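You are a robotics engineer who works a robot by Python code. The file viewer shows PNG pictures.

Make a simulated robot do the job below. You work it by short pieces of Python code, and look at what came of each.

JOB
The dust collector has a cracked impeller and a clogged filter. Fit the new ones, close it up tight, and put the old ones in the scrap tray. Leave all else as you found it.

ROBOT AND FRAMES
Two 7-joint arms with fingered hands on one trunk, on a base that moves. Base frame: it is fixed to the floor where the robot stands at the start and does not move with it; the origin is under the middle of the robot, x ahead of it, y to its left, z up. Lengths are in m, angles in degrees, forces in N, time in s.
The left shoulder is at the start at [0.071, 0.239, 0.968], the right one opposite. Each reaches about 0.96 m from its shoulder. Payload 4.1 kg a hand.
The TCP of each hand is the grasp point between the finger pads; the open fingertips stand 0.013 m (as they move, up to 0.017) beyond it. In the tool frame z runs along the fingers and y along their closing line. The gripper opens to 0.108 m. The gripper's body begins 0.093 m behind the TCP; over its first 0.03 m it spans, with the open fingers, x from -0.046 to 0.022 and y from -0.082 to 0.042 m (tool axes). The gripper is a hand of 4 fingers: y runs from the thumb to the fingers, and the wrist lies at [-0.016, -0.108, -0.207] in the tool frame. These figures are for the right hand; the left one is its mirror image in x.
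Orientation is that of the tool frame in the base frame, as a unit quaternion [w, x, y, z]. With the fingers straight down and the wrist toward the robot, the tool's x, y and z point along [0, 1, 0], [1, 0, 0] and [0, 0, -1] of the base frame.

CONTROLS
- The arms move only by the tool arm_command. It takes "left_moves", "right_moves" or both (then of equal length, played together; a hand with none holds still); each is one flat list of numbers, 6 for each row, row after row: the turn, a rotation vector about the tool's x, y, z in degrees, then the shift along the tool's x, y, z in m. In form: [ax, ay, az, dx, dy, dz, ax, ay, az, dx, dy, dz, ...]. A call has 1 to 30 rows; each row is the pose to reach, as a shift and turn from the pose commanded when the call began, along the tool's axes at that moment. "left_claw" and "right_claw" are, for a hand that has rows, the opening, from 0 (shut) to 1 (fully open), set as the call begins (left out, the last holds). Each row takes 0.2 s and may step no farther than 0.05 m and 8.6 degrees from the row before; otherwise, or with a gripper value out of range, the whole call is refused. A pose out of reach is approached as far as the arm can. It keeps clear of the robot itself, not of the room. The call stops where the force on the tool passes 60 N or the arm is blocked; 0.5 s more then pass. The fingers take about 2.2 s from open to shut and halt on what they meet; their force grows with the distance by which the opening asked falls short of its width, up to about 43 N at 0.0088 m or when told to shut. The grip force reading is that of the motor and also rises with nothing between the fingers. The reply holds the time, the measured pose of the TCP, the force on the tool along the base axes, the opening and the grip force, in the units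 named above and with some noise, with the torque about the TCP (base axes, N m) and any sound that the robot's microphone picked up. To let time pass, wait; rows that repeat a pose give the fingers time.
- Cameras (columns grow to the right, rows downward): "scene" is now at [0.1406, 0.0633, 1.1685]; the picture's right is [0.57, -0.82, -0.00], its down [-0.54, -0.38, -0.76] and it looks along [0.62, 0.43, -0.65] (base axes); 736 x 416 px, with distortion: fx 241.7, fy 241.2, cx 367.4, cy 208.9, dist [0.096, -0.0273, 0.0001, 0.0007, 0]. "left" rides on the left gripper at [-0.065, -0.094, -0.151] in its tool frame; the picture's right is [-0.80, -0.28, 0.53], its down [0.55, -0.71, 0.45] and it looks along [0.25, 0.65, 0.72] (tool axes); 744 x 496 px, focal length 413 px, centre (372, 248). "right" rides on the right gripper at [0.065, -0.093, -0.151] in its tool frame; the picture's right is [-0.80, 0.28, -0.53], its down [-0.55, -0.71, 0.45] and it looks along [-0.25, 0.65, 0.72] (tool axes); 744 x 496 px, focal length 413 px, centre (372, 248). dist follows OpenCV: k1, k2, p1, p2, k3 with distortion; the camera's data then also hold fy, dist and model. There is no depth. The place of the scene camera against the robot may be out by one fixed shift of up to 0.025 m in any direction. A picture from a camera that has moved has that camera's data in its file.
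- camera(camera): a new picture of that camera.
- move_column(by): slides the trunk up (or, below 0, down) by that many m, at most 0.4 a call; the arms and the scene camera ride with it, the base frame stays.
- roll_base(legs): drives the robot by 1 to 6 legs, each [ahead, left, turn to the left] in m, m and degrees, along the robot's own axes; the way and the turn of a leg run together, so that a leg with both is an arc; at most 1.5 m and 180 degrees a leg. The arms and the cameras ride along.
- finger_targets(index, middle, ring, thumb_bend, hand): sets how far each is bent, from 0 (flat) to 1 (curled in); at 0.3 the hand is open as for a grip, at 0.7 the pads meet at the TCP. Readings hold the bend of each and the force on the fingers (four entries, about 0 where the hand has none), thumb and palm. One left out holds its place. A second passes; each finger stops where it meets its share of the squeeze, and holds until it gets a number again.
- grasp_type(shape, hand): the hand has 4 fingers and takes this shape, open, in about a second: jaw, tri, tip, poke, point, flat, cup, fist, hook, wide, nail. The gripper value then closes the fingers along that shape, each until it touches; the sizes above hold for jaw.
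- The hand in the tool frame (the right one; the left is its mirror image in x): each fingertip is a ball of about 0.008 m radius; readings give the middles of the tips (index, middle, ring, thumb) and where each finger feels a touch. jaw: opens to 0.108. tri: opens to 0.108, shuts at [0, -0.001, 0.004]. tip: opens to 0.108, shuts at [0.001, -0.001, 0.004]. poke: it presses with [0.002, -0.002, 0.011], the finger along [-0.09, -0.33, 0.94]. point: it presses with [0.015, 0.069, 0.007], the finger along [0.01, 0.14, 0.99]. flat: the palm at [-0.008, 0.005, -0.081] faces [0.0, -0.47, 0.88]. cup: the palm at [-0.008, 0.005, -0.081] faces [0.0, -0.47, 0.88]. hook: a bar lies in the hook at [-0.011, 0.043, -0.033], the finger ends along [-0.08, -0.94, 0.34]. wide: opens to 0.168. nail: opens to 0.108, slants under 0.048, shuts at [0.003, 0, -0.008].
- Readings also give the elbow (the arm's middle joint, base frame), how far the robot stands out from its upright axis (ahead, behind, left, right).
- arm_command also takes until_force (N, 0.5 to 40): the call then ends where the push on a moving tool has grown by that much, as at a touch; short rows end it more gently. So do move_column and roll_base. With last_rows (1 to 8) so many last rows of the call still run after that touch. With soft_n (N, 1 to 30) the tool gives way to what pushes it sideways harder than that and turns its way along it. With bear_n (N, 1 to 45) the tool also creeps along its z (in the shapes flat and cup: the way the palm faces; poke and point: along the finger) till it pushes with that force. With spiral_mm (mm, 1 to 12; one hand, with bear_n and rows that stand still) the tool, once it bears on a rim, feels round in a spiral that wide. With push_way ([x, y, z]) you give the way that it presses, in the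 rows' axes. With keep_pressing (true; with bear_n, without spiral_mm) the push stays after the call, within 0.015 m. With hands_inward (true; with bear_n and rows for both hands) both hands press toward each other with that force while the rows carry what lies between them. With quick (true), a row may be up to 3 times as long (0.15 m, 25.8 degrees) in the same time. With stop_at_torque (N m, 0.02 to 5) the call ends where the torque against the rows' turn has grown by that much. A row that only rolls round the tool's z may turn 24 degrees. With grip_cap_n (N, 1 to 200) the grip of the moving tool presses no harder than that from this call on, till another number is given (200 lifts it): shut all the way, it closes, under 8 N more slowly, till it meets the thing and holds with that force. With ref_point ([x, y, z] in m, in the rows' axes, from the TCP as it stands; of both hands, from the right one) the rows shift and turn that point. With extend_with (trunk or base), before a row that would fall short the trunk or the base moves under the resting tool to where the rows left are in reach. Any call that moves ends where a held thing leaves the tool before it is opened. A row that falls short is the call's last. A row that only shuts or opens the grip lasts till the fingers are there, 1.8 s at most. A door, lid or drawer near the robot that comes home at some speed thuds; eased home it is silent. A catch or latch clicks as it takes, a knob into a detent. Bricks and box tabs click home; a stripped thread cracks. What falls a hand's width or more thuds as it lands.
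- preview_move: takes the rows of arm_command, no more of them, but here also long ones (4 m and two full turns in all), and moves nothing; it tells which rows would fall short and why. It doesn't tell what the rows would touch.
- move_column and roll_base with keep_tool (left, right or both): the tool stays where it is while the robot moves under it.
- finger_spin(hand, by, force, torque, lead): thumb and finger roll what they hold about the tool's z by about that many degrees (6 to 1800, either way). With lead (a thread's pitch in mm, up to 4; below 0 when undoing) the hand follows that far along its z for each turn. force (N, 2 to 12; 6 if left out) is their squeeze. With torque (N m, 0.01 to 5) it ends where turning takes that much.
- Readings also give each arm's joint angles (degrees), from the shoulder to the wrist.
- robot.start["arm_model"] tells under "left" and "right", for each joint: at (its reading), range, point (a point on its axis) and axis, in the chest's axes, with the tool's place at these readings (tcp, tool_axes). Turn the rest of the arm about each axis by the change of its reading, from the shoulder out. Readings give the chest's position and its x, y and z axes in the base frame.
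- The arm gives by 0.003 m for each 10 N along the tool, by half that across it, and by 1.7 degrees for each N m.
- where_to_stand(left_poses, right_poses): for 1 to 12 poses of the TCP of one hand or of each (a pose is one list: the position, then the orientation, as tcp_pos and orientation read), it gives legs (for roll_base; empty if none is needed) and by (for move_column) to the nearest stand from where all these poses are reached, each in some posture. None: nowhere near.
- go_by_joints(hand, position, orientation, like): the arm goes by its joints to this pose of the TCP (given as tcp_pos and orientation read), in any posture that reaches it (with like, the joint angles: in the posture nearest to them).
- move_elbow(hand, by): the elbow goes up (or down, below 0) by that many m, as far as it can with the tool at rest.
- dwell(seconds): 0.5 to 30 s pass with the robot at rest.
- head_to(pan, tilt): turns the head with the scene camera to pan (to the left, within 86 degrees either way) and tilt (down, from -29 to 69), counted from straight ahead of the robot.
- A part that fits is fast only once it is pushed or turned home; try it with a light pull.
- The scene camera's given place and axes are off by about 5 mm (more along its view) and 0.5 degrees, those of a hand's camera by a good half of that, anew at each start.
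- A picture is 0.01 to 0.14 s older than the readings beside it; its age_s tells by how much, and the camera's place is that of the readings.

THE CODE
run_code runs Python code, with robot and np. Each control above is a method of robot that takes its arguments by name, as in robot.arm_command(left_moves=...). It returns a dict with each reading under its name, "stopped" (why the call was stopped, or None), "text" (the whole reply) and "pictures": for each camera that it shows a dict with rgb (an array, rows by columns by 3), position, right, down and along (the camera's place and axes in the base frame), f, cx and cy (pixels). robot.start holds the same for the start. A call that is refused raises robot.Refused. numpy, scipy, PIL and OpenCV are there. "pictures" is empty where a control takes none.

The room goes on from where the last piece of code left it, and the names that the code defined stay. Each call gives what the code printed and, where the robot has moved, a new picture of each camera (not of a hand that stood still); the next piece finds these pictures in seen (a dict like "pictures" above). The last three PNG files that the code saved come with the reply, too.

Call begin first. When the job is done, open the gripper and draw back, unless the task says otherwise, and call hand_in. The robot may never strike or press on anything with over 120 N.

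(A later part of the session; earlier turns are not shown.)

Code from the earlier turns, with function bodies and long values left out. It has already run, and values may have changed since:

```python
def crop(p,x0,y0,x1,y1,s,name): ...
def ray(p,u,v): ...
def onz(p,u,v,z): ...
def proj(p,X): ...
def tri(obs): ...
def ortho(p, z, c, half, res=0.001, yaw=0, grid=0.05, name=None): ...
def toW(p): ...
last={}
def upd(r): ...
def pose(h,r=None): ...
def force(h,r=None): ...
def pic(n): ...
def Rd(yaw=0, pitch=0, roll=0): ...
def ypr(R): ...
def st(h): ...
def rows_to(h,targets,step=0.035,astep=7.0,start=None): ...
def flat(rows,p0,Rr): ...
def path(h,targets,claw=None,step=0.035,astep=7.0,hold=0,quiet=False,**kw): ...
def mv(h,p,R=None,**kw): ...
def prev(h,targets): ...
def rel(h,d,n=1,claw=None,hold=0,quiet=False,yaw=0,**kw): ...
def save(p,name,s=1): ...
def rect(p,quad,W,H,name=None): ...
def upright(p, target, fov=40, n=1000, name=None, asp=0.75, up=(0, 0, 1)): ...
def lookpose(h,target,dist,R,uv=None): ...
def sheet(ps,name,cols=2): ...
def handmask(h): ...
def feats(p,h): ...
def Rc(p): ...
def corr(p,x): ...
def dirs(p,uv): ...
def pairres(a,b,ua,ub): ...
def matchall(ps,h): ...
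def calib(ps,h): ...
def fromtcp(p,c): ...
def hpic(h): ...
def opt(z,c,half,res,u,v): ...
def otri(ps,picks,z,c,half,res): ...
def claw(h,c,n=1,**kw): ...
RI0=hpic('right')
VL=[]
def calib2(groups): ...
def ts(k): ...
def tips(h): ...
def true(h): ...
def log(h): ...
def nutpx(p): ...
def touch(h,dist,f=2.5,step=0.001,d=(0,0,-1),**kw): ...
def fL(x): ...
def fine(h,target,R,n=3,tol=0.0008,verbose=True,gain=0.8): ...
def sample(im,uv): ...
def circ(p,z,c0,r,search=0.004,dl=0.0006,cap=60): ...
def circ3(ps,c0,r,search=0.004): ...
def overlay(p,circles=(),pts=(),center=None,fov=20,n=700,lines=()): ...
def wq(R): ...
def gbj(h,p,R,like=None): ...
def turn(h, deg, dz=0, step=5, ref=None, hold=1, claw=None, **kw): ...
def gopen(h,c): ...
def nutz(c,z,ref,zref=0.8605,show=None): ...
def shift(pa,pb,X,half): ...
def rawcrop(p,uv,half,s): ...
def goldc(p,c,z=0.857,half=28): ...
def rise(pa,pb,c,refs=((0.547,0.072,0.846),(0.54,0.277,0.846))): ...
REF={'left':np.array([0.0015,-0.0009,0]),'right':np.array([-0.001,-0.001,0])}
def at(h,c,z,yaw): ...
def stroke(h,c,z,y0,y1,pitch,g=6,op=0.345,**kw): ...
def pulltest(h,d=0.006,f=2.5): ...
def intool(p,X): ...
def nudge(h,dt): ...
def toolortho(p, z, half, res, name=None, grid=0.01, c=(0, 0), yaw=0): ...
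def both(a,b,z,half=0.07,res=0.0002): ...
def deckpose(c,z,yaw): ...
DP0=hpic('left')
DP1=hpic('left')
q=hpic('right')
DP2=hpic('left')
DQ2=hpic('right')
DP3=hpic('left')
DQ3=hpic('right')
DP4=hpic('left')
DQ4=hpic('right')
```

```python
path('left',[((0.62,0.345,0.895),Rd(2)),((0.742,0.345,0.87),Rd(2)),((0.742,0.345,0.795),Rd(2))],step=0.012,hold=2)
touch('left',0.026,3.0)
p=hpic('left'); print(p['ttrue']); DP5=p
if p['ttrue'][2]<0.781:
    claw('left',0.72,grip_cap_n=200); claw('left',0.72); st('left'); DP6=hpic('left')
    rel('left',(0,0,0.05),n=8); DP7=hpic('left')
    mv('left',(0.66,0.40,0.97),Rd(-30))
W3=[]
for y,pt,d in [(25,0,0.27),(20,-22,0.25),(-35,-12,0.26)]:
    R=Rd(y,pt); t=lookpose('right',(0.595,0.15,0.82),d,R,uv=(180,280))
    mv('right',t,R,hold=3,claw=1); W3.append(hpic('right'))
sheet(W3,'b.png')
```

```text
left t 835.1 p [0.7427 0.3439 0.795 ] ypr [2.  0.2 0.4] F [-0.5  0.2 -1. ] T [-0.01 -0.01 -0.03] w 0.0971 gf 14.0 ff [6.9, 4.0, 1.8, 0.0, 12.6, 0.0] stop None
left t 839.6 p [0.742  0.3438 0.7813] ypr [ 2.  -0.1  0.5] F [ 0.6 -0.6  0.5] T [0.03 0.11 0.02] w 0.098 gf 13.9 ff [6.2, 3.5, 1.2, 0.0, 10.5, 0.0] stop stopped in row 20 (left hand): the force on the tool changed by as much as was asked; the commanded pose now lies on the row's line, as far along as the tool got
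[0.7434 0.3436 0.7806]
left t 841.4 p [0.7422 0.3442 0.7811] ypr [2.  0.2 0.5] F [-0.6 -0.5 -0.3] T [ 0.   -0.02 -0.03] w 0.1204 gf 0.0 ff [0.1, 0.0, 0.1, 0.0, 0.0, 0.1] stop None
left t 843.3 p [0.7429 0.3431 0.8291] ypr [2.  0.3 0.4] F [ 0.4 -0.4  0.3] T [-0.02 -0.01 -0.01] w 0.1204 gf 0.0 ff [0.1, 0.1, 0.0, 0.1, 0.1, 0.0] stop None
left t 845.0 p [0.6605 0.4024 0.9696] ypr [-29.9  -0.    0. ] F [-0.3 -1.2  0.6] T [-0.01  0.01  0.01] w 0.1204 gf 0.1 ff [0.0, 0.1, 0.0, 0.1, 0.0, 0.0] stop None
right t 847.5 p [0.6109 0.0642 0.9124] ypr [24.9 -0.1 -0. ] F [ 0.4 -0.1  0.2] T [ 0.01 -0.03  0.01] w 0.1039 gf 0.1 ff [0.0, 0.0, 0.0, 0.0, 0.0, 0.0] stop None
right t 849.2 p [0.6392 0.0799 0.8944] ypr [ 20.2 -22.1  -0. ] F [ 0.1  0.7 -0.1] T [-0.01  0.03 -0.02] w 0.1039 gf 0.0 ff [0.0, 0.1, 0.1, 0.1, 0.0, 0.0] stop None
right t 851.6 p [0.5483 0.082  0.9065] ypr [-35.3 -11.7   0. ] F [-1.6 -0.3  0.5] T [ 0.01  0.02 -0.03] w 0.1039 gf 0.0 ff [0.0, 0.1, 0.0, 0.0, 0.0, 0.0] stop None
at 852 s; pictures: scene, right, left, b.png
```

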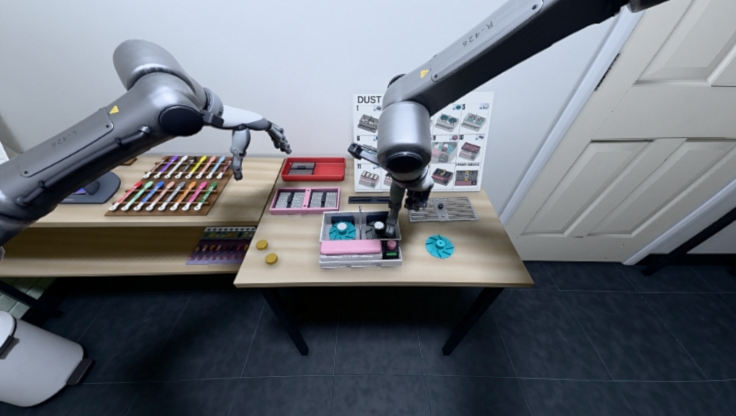

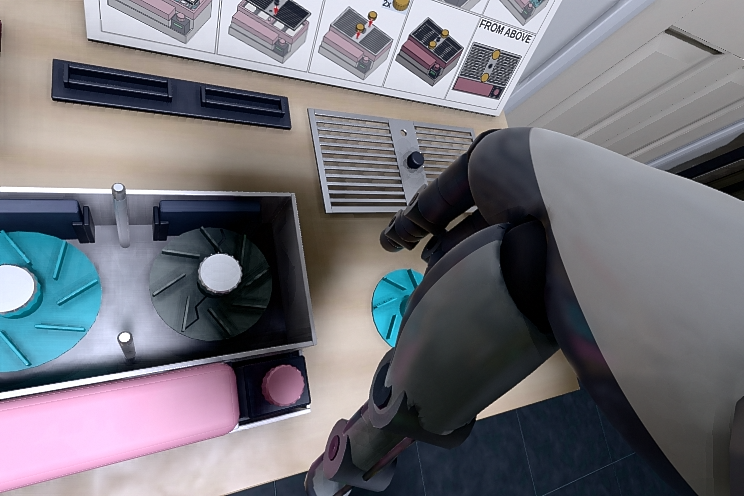

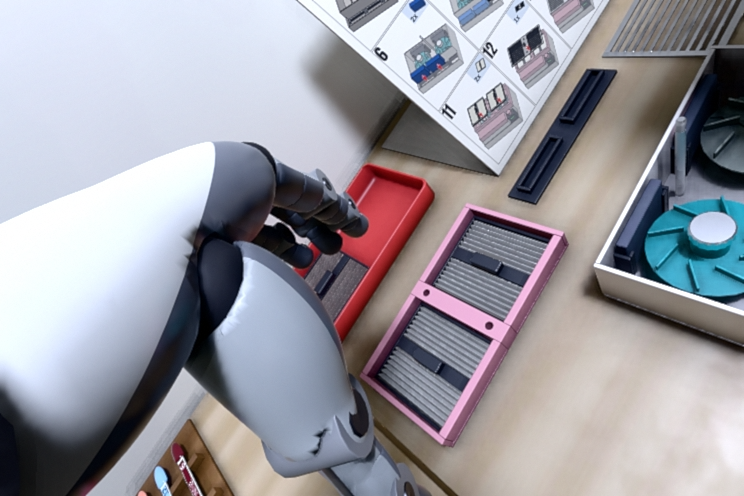

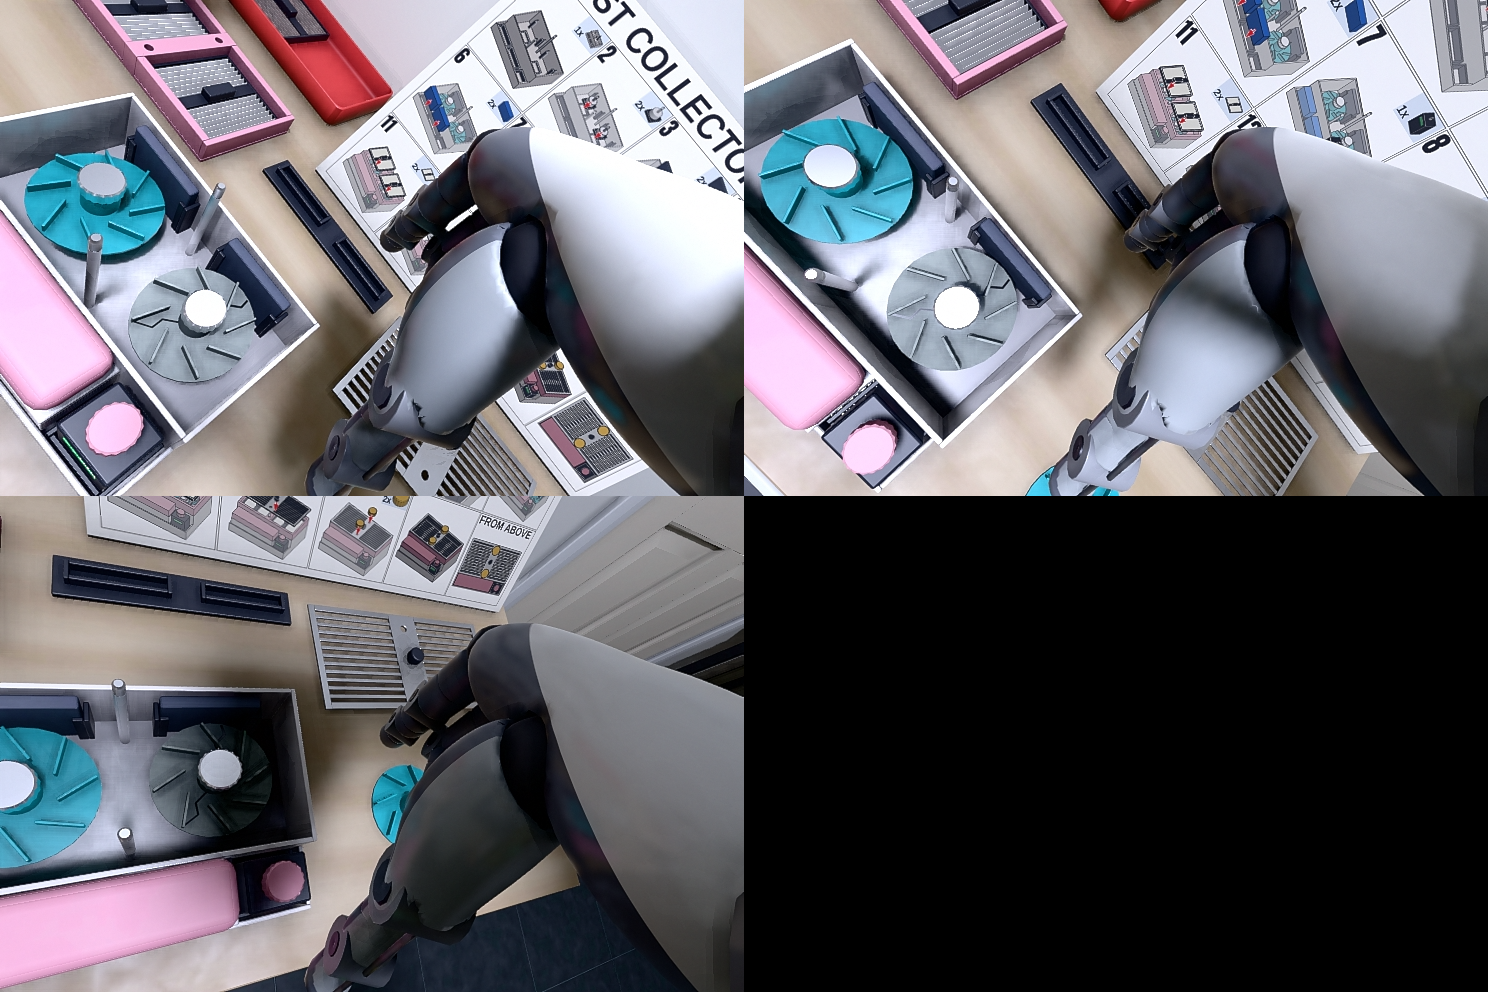

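```python
X,e=tri([(W3[0],205,310),(W3[1],957-744,306),(W3[2],220,769-496)]); print('nut',X,e)
WN,e=circ3(W3,X,0.0112,0.002); print(WN,e)
X,e=tri([(W3[0],192,325),(W3[1],953-744,308),(W3[2],210,781-496)]); print('disc',X,e)
print('left nut',tri([(W3[0],102,183),(W3[1],830-744,165),(W3[2],10,783-496)]))
print('BR',tri([(W3[0],319,324),(W3[1],1082-744,314),(W3[2],294,689-496)]))
print('FR',tri([(W3[0],186,443),(W3[1],942-744,446),(W3[2],316,840-496)]))
print('sfar',tri([(W3[0],220,184),(W3[1],953-744,181),(W3[2],119,683-496)]))
print('snear',tri([(W3[0],95,239),(W3[1],811-744,273),(W3[2],124,833-496)]))
sheet([ortho(p,WN[2],WN,(0.065,0.07),0.0002,grid=0.01) for p in W3[:2]],'a.png')
sheet([ortho(p,X[2],WN,(0.065,0.07),0.0002,grid=0.01) for p in W3[:2]],'b.png')
sheet([upright(p,WN,30,700) for p in (W3[0],W3[2],RI0)]+[upright(VL[5],(0.57,-0.04,0.77),20,700)],'c.png')
```

```text
nut [0.5977 0.1259 0.8097] [0.0004, 0.0002, 0.0004]
[0.5973 0.1261 0.8142] [0.0004, 0.0002, 0.0003]
disc [0.5967 0.127  0.779 ] [0.0001, 0.0008, 0.0009]
left nut (array([0.5931, 0.2264, 0.8114]), [0.0013, 0.0016, 0.0016])
BR (array([0.6509, 0.0758, 0.8187]), [0.0007, 0.0004, 0.0004])
FR (array([0.5474, 0.0708, 0.8157]), [0.0001, 0.0002, 0.0002])
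sfar (array([0.631 , 0.1776, 0.8562]), [0.0012, 0.0008, 0.0005])
snear (array([0.559 , 0.1754, 0.8526]), [0.0004, 0.0002, 0.0005])
at 852 s; pictures: a.png, b.png, c.png
```

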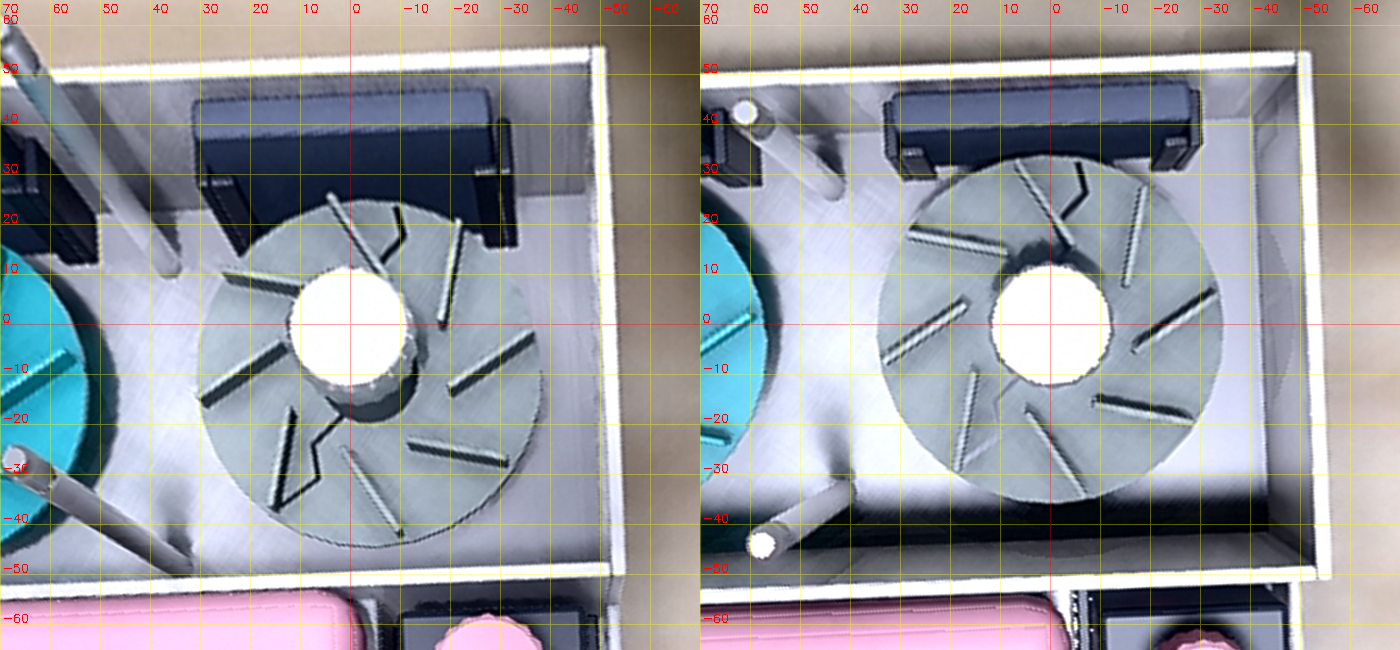

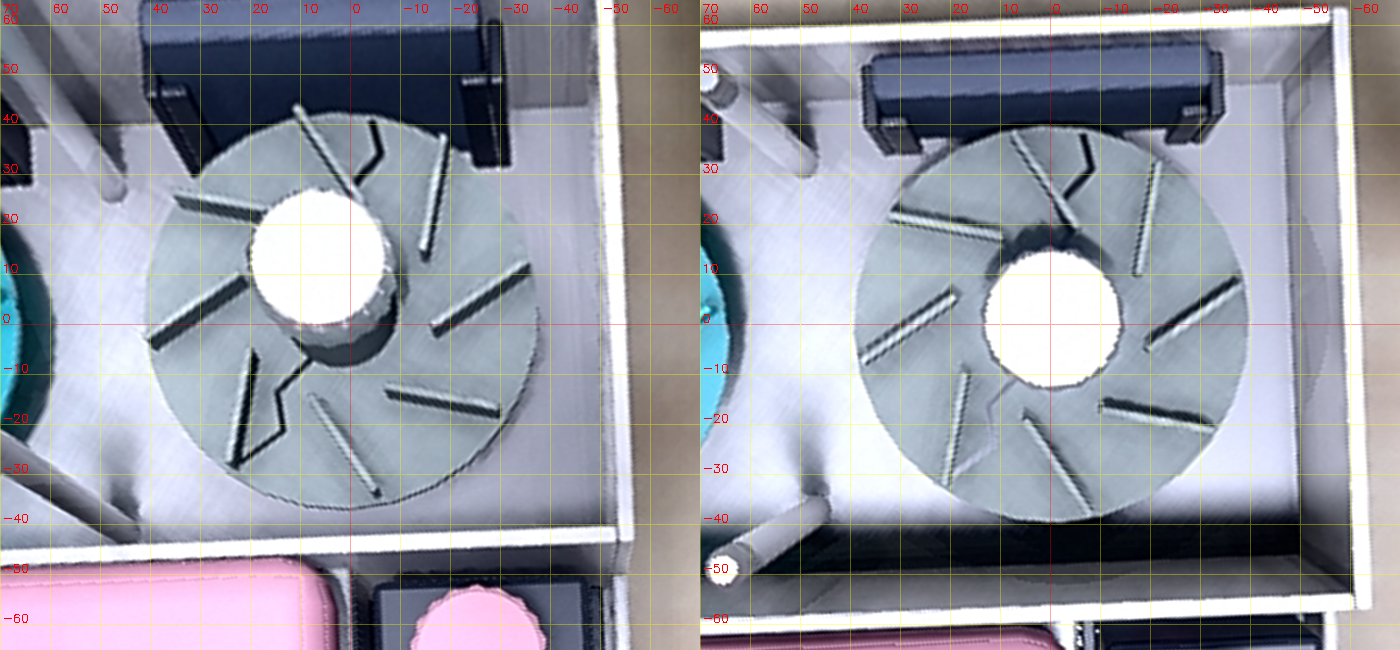

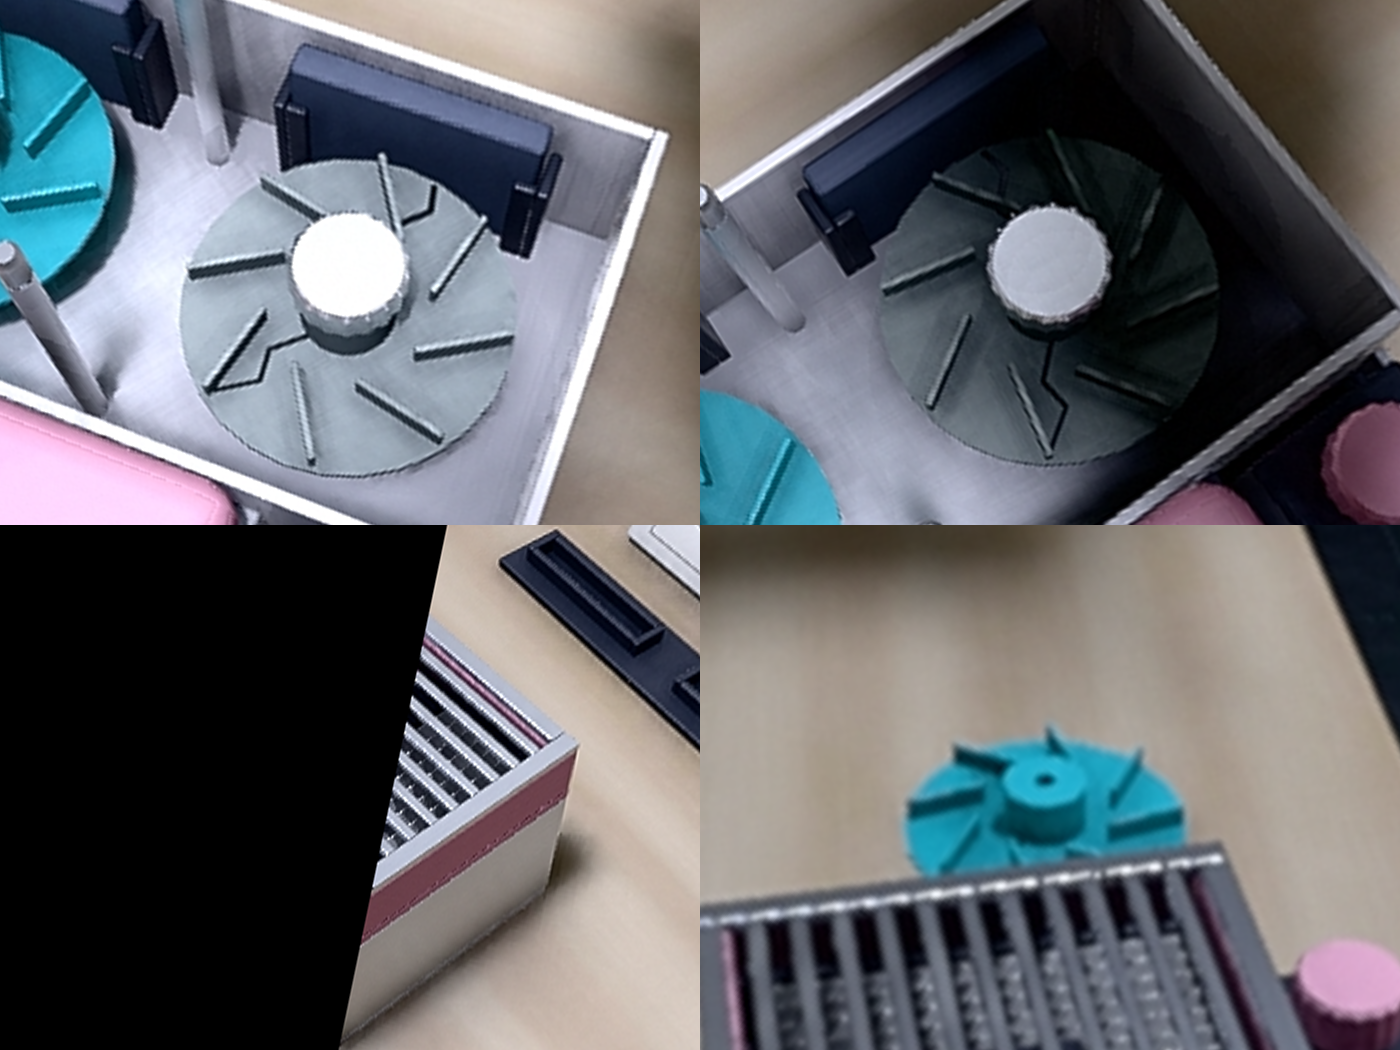

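```python
WN=np.array([0.5974,0.1260])
mv('right',np.r_[WN,0.90],Rd(0),claw=0.03); gopen('right',0.03)
R=Rd(-30,15); t=lookpose('left',(0.597,0.14,0.82),0.38,R,uv=(540,290)); print(t); OBSL=(t,R)
mv('left',t,R)
mv('right',np.r_[WN,0.85],Rd(0))
fine('right',np.r_[WN,0.834],Rd(0),n=2)
touch('right',0.018,2.5)
t,Rt,p=true('right'); ft=t+np.array(last['right_fingertips'])@Rt.T; print(t,ft[[0,3]],pose('right')[0])
q=hpic('left'); upright(q,(0.597,0.126,0.83),25,1000,'a.png')
rel('right',(0,0,0.012),n=2); print(last['right_joint angles'])
```

```text
right t 853.3 p [0.5974 0.1251 0.9007] ypr [ 0.2 -0.3  0.1] F [-0.5 -0.1  0.3] T [ 0.05 -0.02 -0.01] w 0.0731 gf 0.0 ff [0.1, 0.1, 0.0, 0.1, 0.0, 0.1] stop None
[0.5331 0.2617 0.9892]
left t 857.3 p [0.5352 0.2581 0.9901] ypr [-30.1  15.3  -0.3] F [0.2 0.  0. ] T [-0.01  0.05  0.02] w 0.1205 gf 0.0 ff [0.0, 0.0, 0.0, 0.0, 0.0, 0.0] stop None
right t 858.1 p [0.5971 0.1282 0.8476] ypr [0.2 0.4 0.3] F [-0.2  0.4 -0.2] T [-0.03 -0.02  0.01] w 0.002 gf 0.1 ff [0.0, 0.0, 0.0, 0.0, 0.0, 0.0] stop None
right true [0.5998 0.1248 0.836 ] err mm [-2.4  1.2 -2. ] ypr [ 0.2  0.2 -0.4] F [-0.  -0.3 -0.4] it 2
right t 861.9 p [0.5992 0.1257 0.828 ] ypr [ 0.2  0.3 -0.4] F [0.  0.8 0.9] T [-0.01  0.    0.03] w 0.002 gf 0.1 ff [0.3, 0.1, 0.0, 0.0, 0.3, 0.0] stop stopped in row 10 (right hand): the force on the tool changed by as much as was asked; the commanded pose now lies on the row's line, as far along as the tool got
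[0.5993 0.1248 0.8281] [[0.6086 0.126  0.8231]
 [0.5894 0.1262 0.8234]] [0.5992 0.1257 0.828 ]
right t 862.5 p [0.5989 0.1256 0.8413] ypr [ 0.1  0.2 -0.3] F [0.3 0.2 0. ] T [-0.03 -0.03  0.  ] w 0.002 gf 0.2 ff [0.0, 0.1, 0.1, 0.0, 0.1, 0.0] stop None
[113.2, 29.6, -120.9, 102.0, -118.1, 48.4, -67.4]
at 863 s; pictures: scene, right, left, a.png
```

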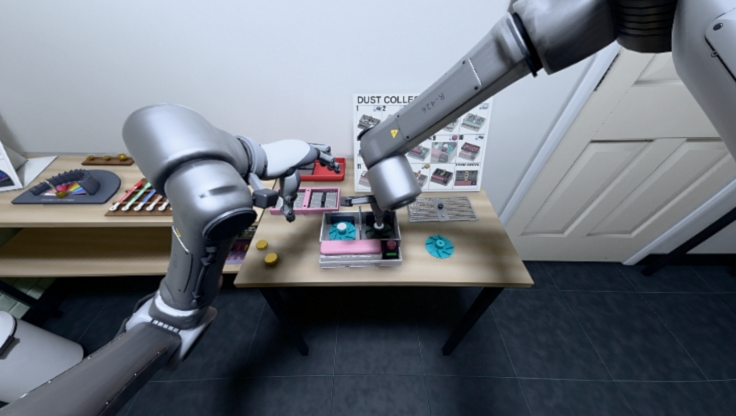

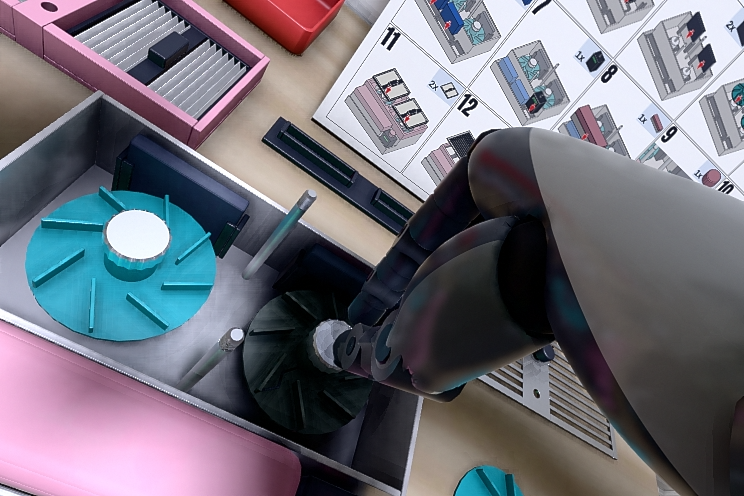

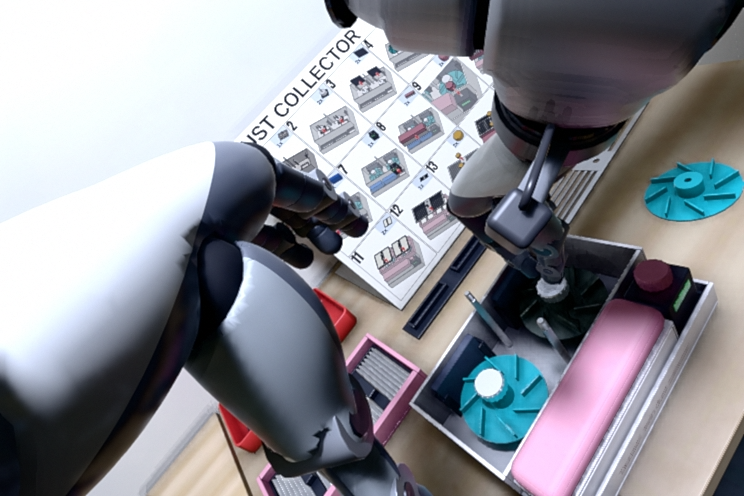

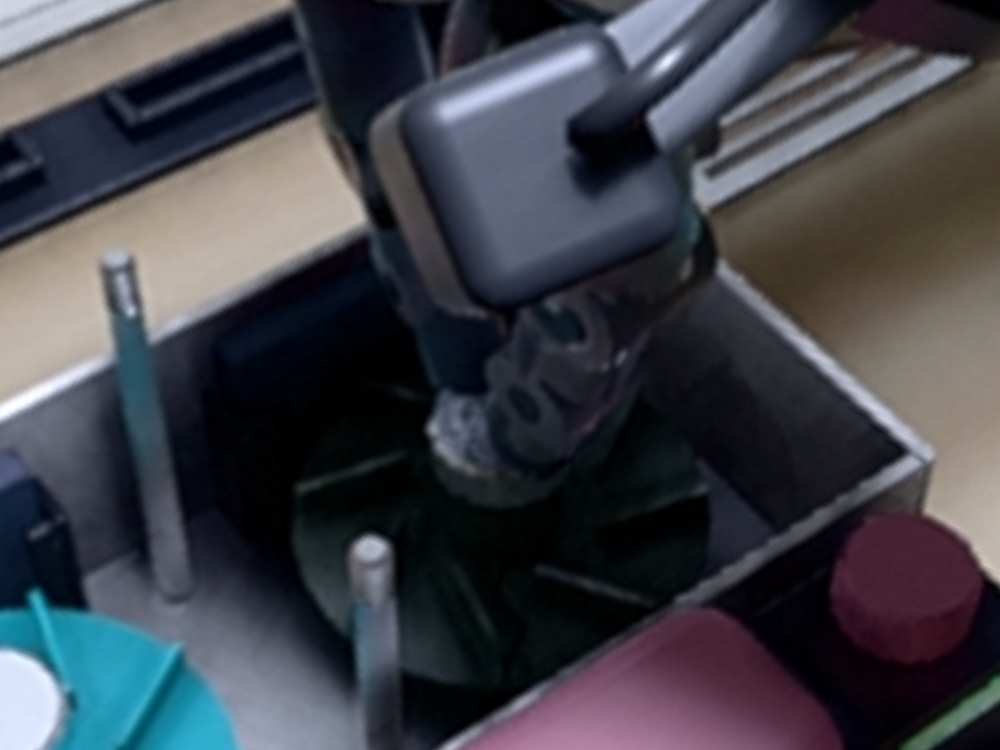

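```python
rel('right',(0,0,0.08),n=4)
R=Rd(-65,20); t=lookpose('left',(0.597,0.14,0.83),0.40,R,uv=(520,280)); print(t); OBSL=(t,R)
mv('left',t,R)
mv('right',(0.56,-0.10,1.05),Rd(20))
gbj('right',(0.56,-0.10,1.05),Rd(20),like=[56,60,-35,120,85,-85,60])
mv('right',np.r_[WN,0.92],Rd(0),claw=0.3)
mv('right',np.r_[WN,0.89],Rd(-45)); print(last['right_joint angles'])
for d in [30]*3+[-90]:
    turn('right',d); t,Rt,p=true('right'); print(((t-np.r_[WN,0.89])*1000).round(1),ypr(Rt).round(1),last['right_joint angles'],last['stopped'])
print(last['right_fingertips'],last['right_grip_width'])
```

```text
right t 864.1 p [0.5986 0.1257 0.9196] ypr [ 0.2 -0.  -0.4] F [ 0.1 -0.2 -0.7] T [-0.02  0.01  0.01] w 0.002 gf 0.0 ff [0.1, 0.1, 0.0, 0.0, 0.1, 0.1] stop None
[0.5894 0.3087 0.9906]
left t 866.4 p [0.5898 0.3075 0.9905] ypr [-64.8  19.8  -0. ] F [ 0.1 -0.4  0.3] T [-0.02 -0.01 -0.01] w 0.1205 gf 0.0 ff [0.0, 0.0, 0.0, 0.0, 0.0, 0.0] stop None
right t 869.2 p [ 0.5587 -0.0995  1.0495] ypr [19.7  0.   0.3] F [-0.   1.  -1.1] T [-0.05 -0.01 -0.01] w 0.002 gf 0.1 ff [0.0, 0.0, 0.1, 0.1, 0.0, 0.1] stop None
right t 873.6 p [ 0.559  -0.1     1.0501] ypr [20.  -0.   0.1] F [-0.1 -0.1 -0.3] T [-0.01  0.01  0.02] w 0.002 gf 0.1 ff [0.0, 0.1, 0.1, 0.0, 0.0, 0.0] stop None
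[50.5, 70.9, -26.6, 135.4, 71.5, -86.1, 49.2]
right t 876.4 p [0.599  0.127  0.9204] ypr [ 0.1 -0.1  0.1] F [-0.1  0.3 -0.7] T [-0.    0.02  0.  ] w 0.0285 gf 0.0 ff [0.1, 0.1, 0.0, 0.0, 0.0, 0.1] stop None
right t 878.2 p [0.5972 0.1242 0.8899] ypr [-45.4   0.4  -0.2] F [0.3 0.7 0.1] T [-0.01 -0.02  0.  ] w 0.0285 gf 0.0 ff [0.1, 0.0, 0.0, 0.0, 0.0, 0.0] stop None
[78.5, 29.0, -78.0, 112.8, 57.1, -116.0, 139.6]
[-0.1 -1.6 -1. ] [-15.1   0.2   0. ] [87.1, 39.1, -91.9, 121.8, 49.8, -90.3, 121.1] None
[-0.6 -1.8 -0.7] [15.   0.1 -0.1] [85.2, 47.2, -93.5, 124.1, 41.9, -68.5, 94.4] None
[-1.2 -1.3 -1.2] [44.8 -0.  -0.5] [88.2, 52.3, -97.7, 121.4, 48.7, -43.2, 63.5] None
[-0.5 -0.6 -0.7] [-45.1  -0.1   0. ] [92.0, 31.8, -92.0, 114.1, 67.5, -101.9, 146.6] None
[[0.0001, 0.0233, 0.0045], [-0.0096, -0.0041, -0.0512], [-0.0267, -0.0083, -0.0598], [-0.0018, -0.0234, 0.0048]] 0.0286
at 889 s; pictures: scene, right, left
```

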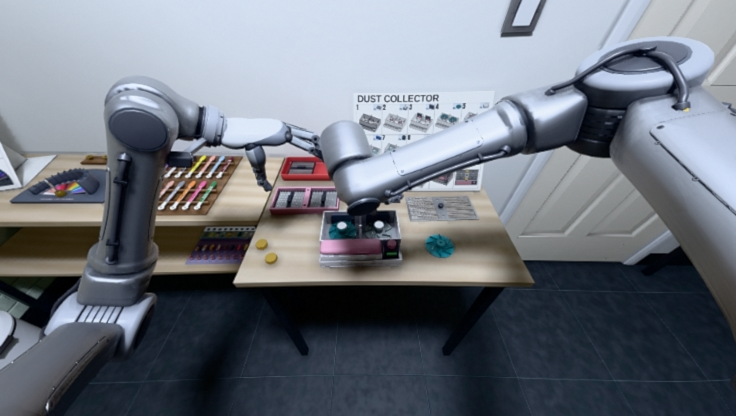

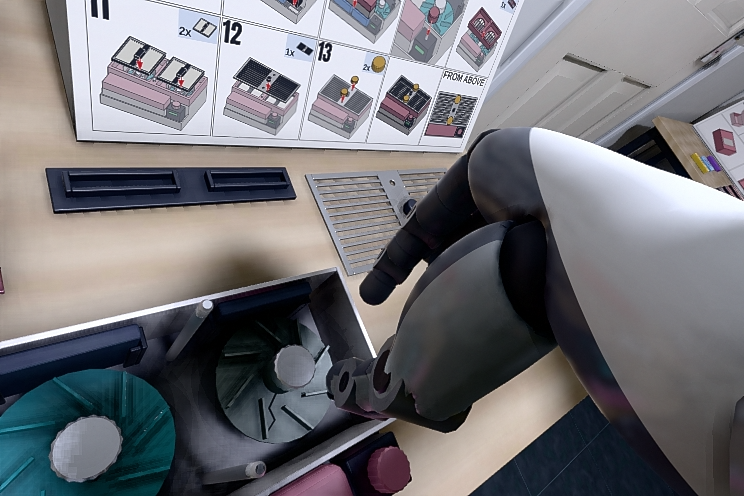

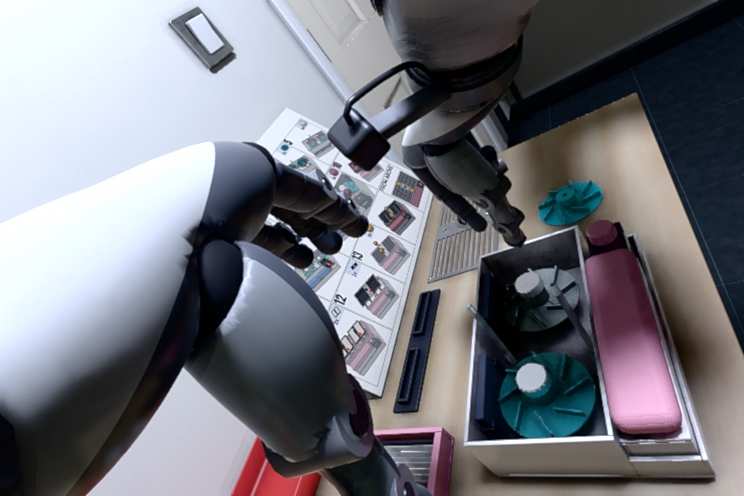

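```python
turn('right',45); gopen('right',0.31)
t,Rt,p=true('right'); q=hpic('left')
def sideortho(q,t,Rt,half=(0.06,0.08),res=0.0002,x=0.0,name=None,cz=0.04):
    # view of the tool's y-z plane: up = -z, left = +y
    M=np.array([[0,0,-1],[0,1,0],[1,0,0.]])@Rt.T
    w=dict(q); w['position']=M@(q['position']-t)
    for k in ('right','down','along'): w[k]=M@q[k]
    return ortho(w,x,(cz,0),half,res,grid=0.01,name=name)
sideortho(q,t,Rt,name='a.png',res=0.00016,x=0.003); print(last['right_grip_width'])
```

```text
0.0303
at 892 s; pictures: scene, right, a.png
```

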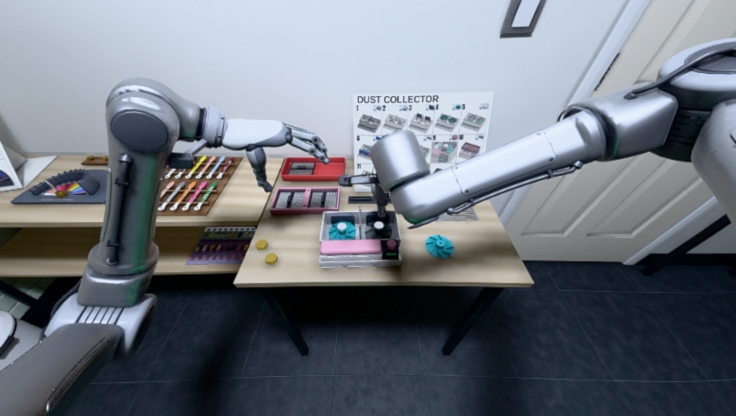

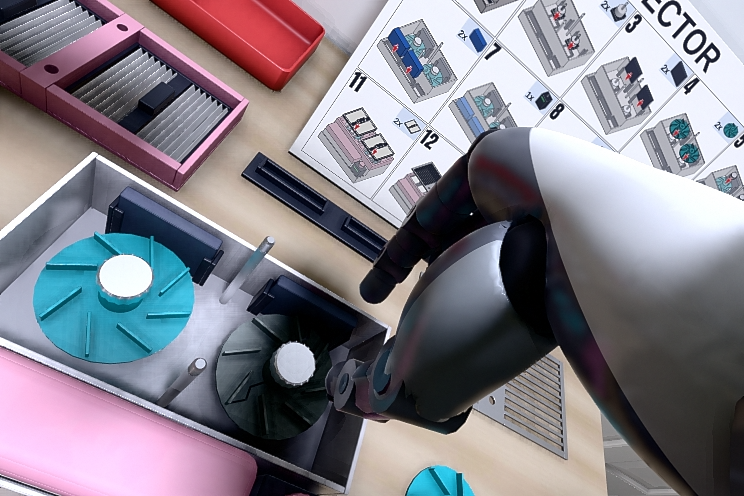

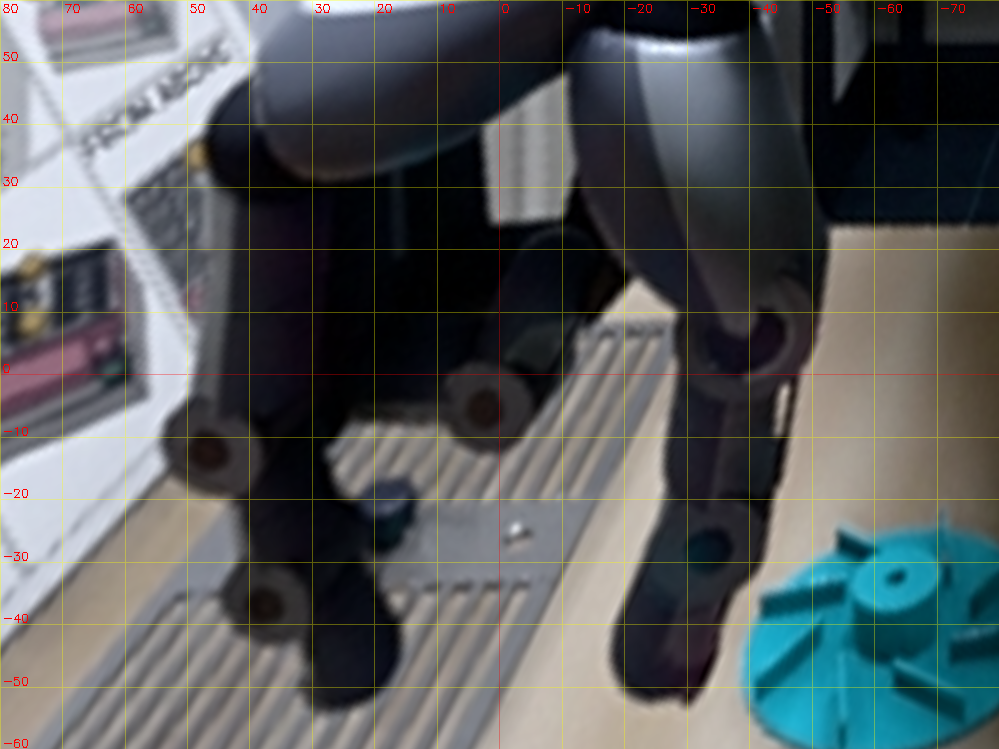

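```python
mv('right',(0.58,0.0,0.98),Rd(60))
gbj('right',(0.58,0.0,0.98),Rd(60),like=[45,50,-30,115,80,-80,15])
REF['right']=np.array([-0.0008,0.0,0])
mv('right',*at('right',WN,0.88,90)); print(last['right_joint angles'])
p=fine('right',*at('right',WN,0.845,90),n=2)
X,s=circ(p,0.815,WN,0.0118,0.003); print(X,s,intool(p,X)*1000)
p=fine('right',*at('right',WN,0.828,90),n=2)
touch('right',0.0135,3.0)
p=hpic('right'); X,s=circ(p,0.815,WN,0.0118,0.003); print(p['ttrue'],X,s,intool(p,X)*1000)
q=hpic('left')
sheet([overlay(p,[(X,0.0118)],center=X,fov=35),upright(q,(0.597,0.126,0.825),22,700)],'a.png')
```

```text
right t 894.6 p [ 0.5789 -0.0003  0.9796] ypr [59.9 -0.   0.3] F [ 0.7 -0.4  0. ] T [0.02 0.   0.02] w 0.0304 gf 0.0 ff [0.0, 0.0, 0.0, 0.1, 0.0, 0.0] stop None
right t 897.1 p [0.5794 0.0005 0.981 ] ypr [60.1  0.1  0.3] F [ 0.3  0.3 -0.1] T [ 0.02  0.02 -0.02] w 0.0302 gf 0.0 ff [0.1, 0.1, 0.0, 0.0, 0.0, 0.1] stop None
[49.7, 52.8, -29.1, 124.4, 78.7, -81.4, 9.4]
right t 898.6 p [0.5954 0.1266 0.878 ] ypr [89.7 -0.5 -0.1] F [ 0.3 -0.5 -0.2] T [0.04 0.   0.01] w 0.0302 gf 0.0 ff [0.1, 0.0, 0.0, 0.1, 0.1, 0.0] stop None
[54.3, 35.4, -42.7, 107.0, 81.3, -77.8, -20.8]
right true [0.5971 0.1251 0.844 ] err mm [-0.5  0.9  1. ] ypr [90.2  0.1 -0. ] F [ 0.6 -0.5  0.1] it 2
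[0.5975 0.1242 0.815 ] 8.898971924849157 [-0.4106 -0.8607 29.0337]
right true [0.5977 0.1266 0.8278] err mm [-1.1 -0.6  0.2] ypr [90.2  0.1 -0. ] F [ 0.  -1.  -0.7] it 2
right t 905.0 p [0.598  0.127  0.8151] ypr [90.1  0.1 -0.1] F [1.  0.5 0.2] T [-0.01 -0.04  0.01] w 0.0302 gf 0.1 ff [0.0, 0.0, 0.0, 0.1, 0.0, 0.0] stop None
[0.5959 0.1254 0.8141] [0.5966 0.1251 0.815 ] 9.567451227499621 [-0.6187 -0.3304 -0.8697]
at 905 s; pictures: scene, right, a.png
```

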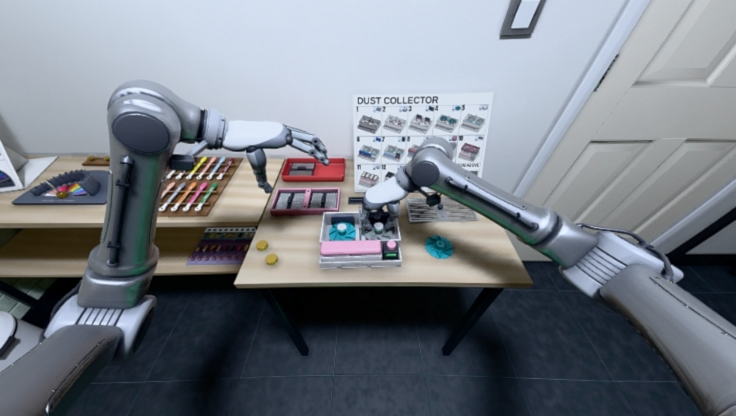

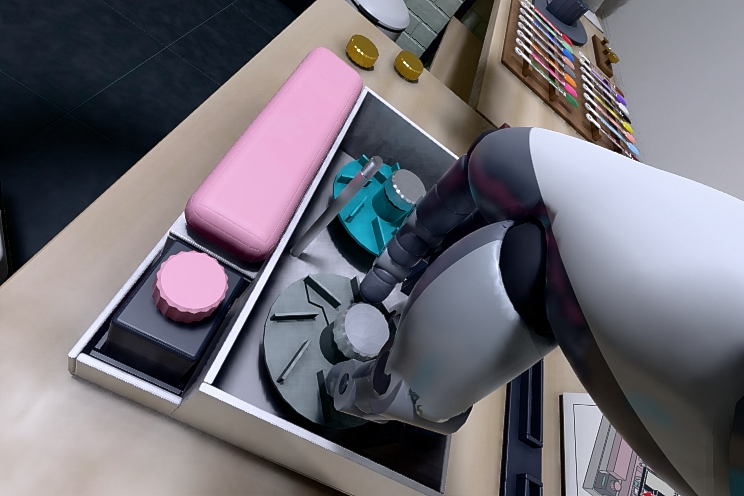

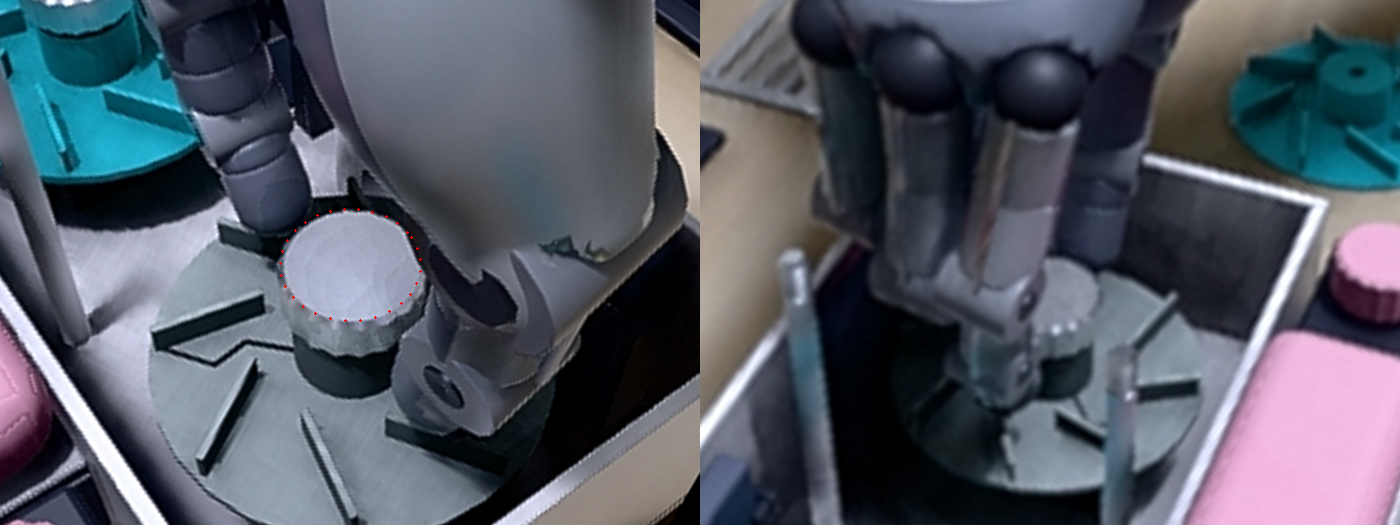

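```python
WN=np.array([0.5970,0.1253])
rel('right',(0,0,-0.001),n=1,hold=1)
I0=hpic('left')
claw('right',0.05,grip_cap_n=8); st('right'); claw('right',0.05); print(last['right_fingertips'],last.get('right_touch'))
for d in (5,5,10,20):
    turn('right',d,dz=d/360*0.001,step=2.5,ref=REF['right'],hold=3); st('right')
gopen('right',0.31)
I1=hpic('left'); p=hpic('right')
sheet([upright(q,(0.597,0.126,0.81),18,700) for q in (I0,I1)]+[ortho(p,0.786,WN,(0.0525,0.07),0.0002,grid=0)],'a.png')
```

```text
right t 905.5 p [0.599  0.1258 0.8127] ypr [90.1  0.1 -0.1] F [-0.  -0.1 -0.4] T [ 0.01 -0.02 -0.01] w 0.0302 gf 0.0 ff [0.1, 0.0, 0.0, 0.1, 0.0, 0.0] stop None
right t 906.8 p [0.598  0.1251 0.8129] ypr [90.1  0.1 -0.1] F [-0.3 -0.4  0.1] T [-0.04  0.02  0.  ] w 0.0214 gf 8.3 ff [7.4, 0.0, 0.0, 0.0, 7.8, 0.1] stop None
[[0.0008, 0.0181, 0.0044], [-0.0086, -0.0028, -0.0629], [-0.0266, -0.0038, -0.0707], [-0.0008, -0.0181, 0.003]] [[0.0, 0.0127, 0.0044], None, None, [-0.0008, -0.0116, 0.003]]
right t 909.0 p [0.598  0.1248 0.8132] ypr [95.3 -0.   0. ] F [ 0.4 -1.4  1. ] T [-0.03  0.01 -0.02] w 0.0198 gf 3.3 ff [3.0, 0.0, 0.1, 0.0, 4.0, 0.0] stop None
right t 910.5 p [0.5976 0.1254 0.8134] ypr [100.1  -0.   -0.1] F [ 0.2 -0.4 -0.4] T [0.04 0.04 0.02] w 0.0206 gf 5.0 ff [4.3, 0.1, 0.0, 0.1, 4.5, 0.1] stop None
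right t 912.4 p [0.5977 0.125  0.8133] ypr [110.2   0.1   0.1] F [ 0.4 -0.4 -0.6] T [ 0.01 -0.02 -0.03] w 0.019 gf 7.9 ff [6.6, 0.0, 0.0, 0.1, 6.8, 0.0] stop None
right t 915.9 p [0.5977 0.1258 0.8141] ypr [130.2   0.1   0.1] F [-0.7 -0.  -0.8] T [ 0.04  0.05 -0.09] w 0.0191 gf 8.1 ff [7.5, 0.1, 0.0, 0.0, 6.8, 0.1] stop None
at 917 s; pictures: scene, right, a.png
```

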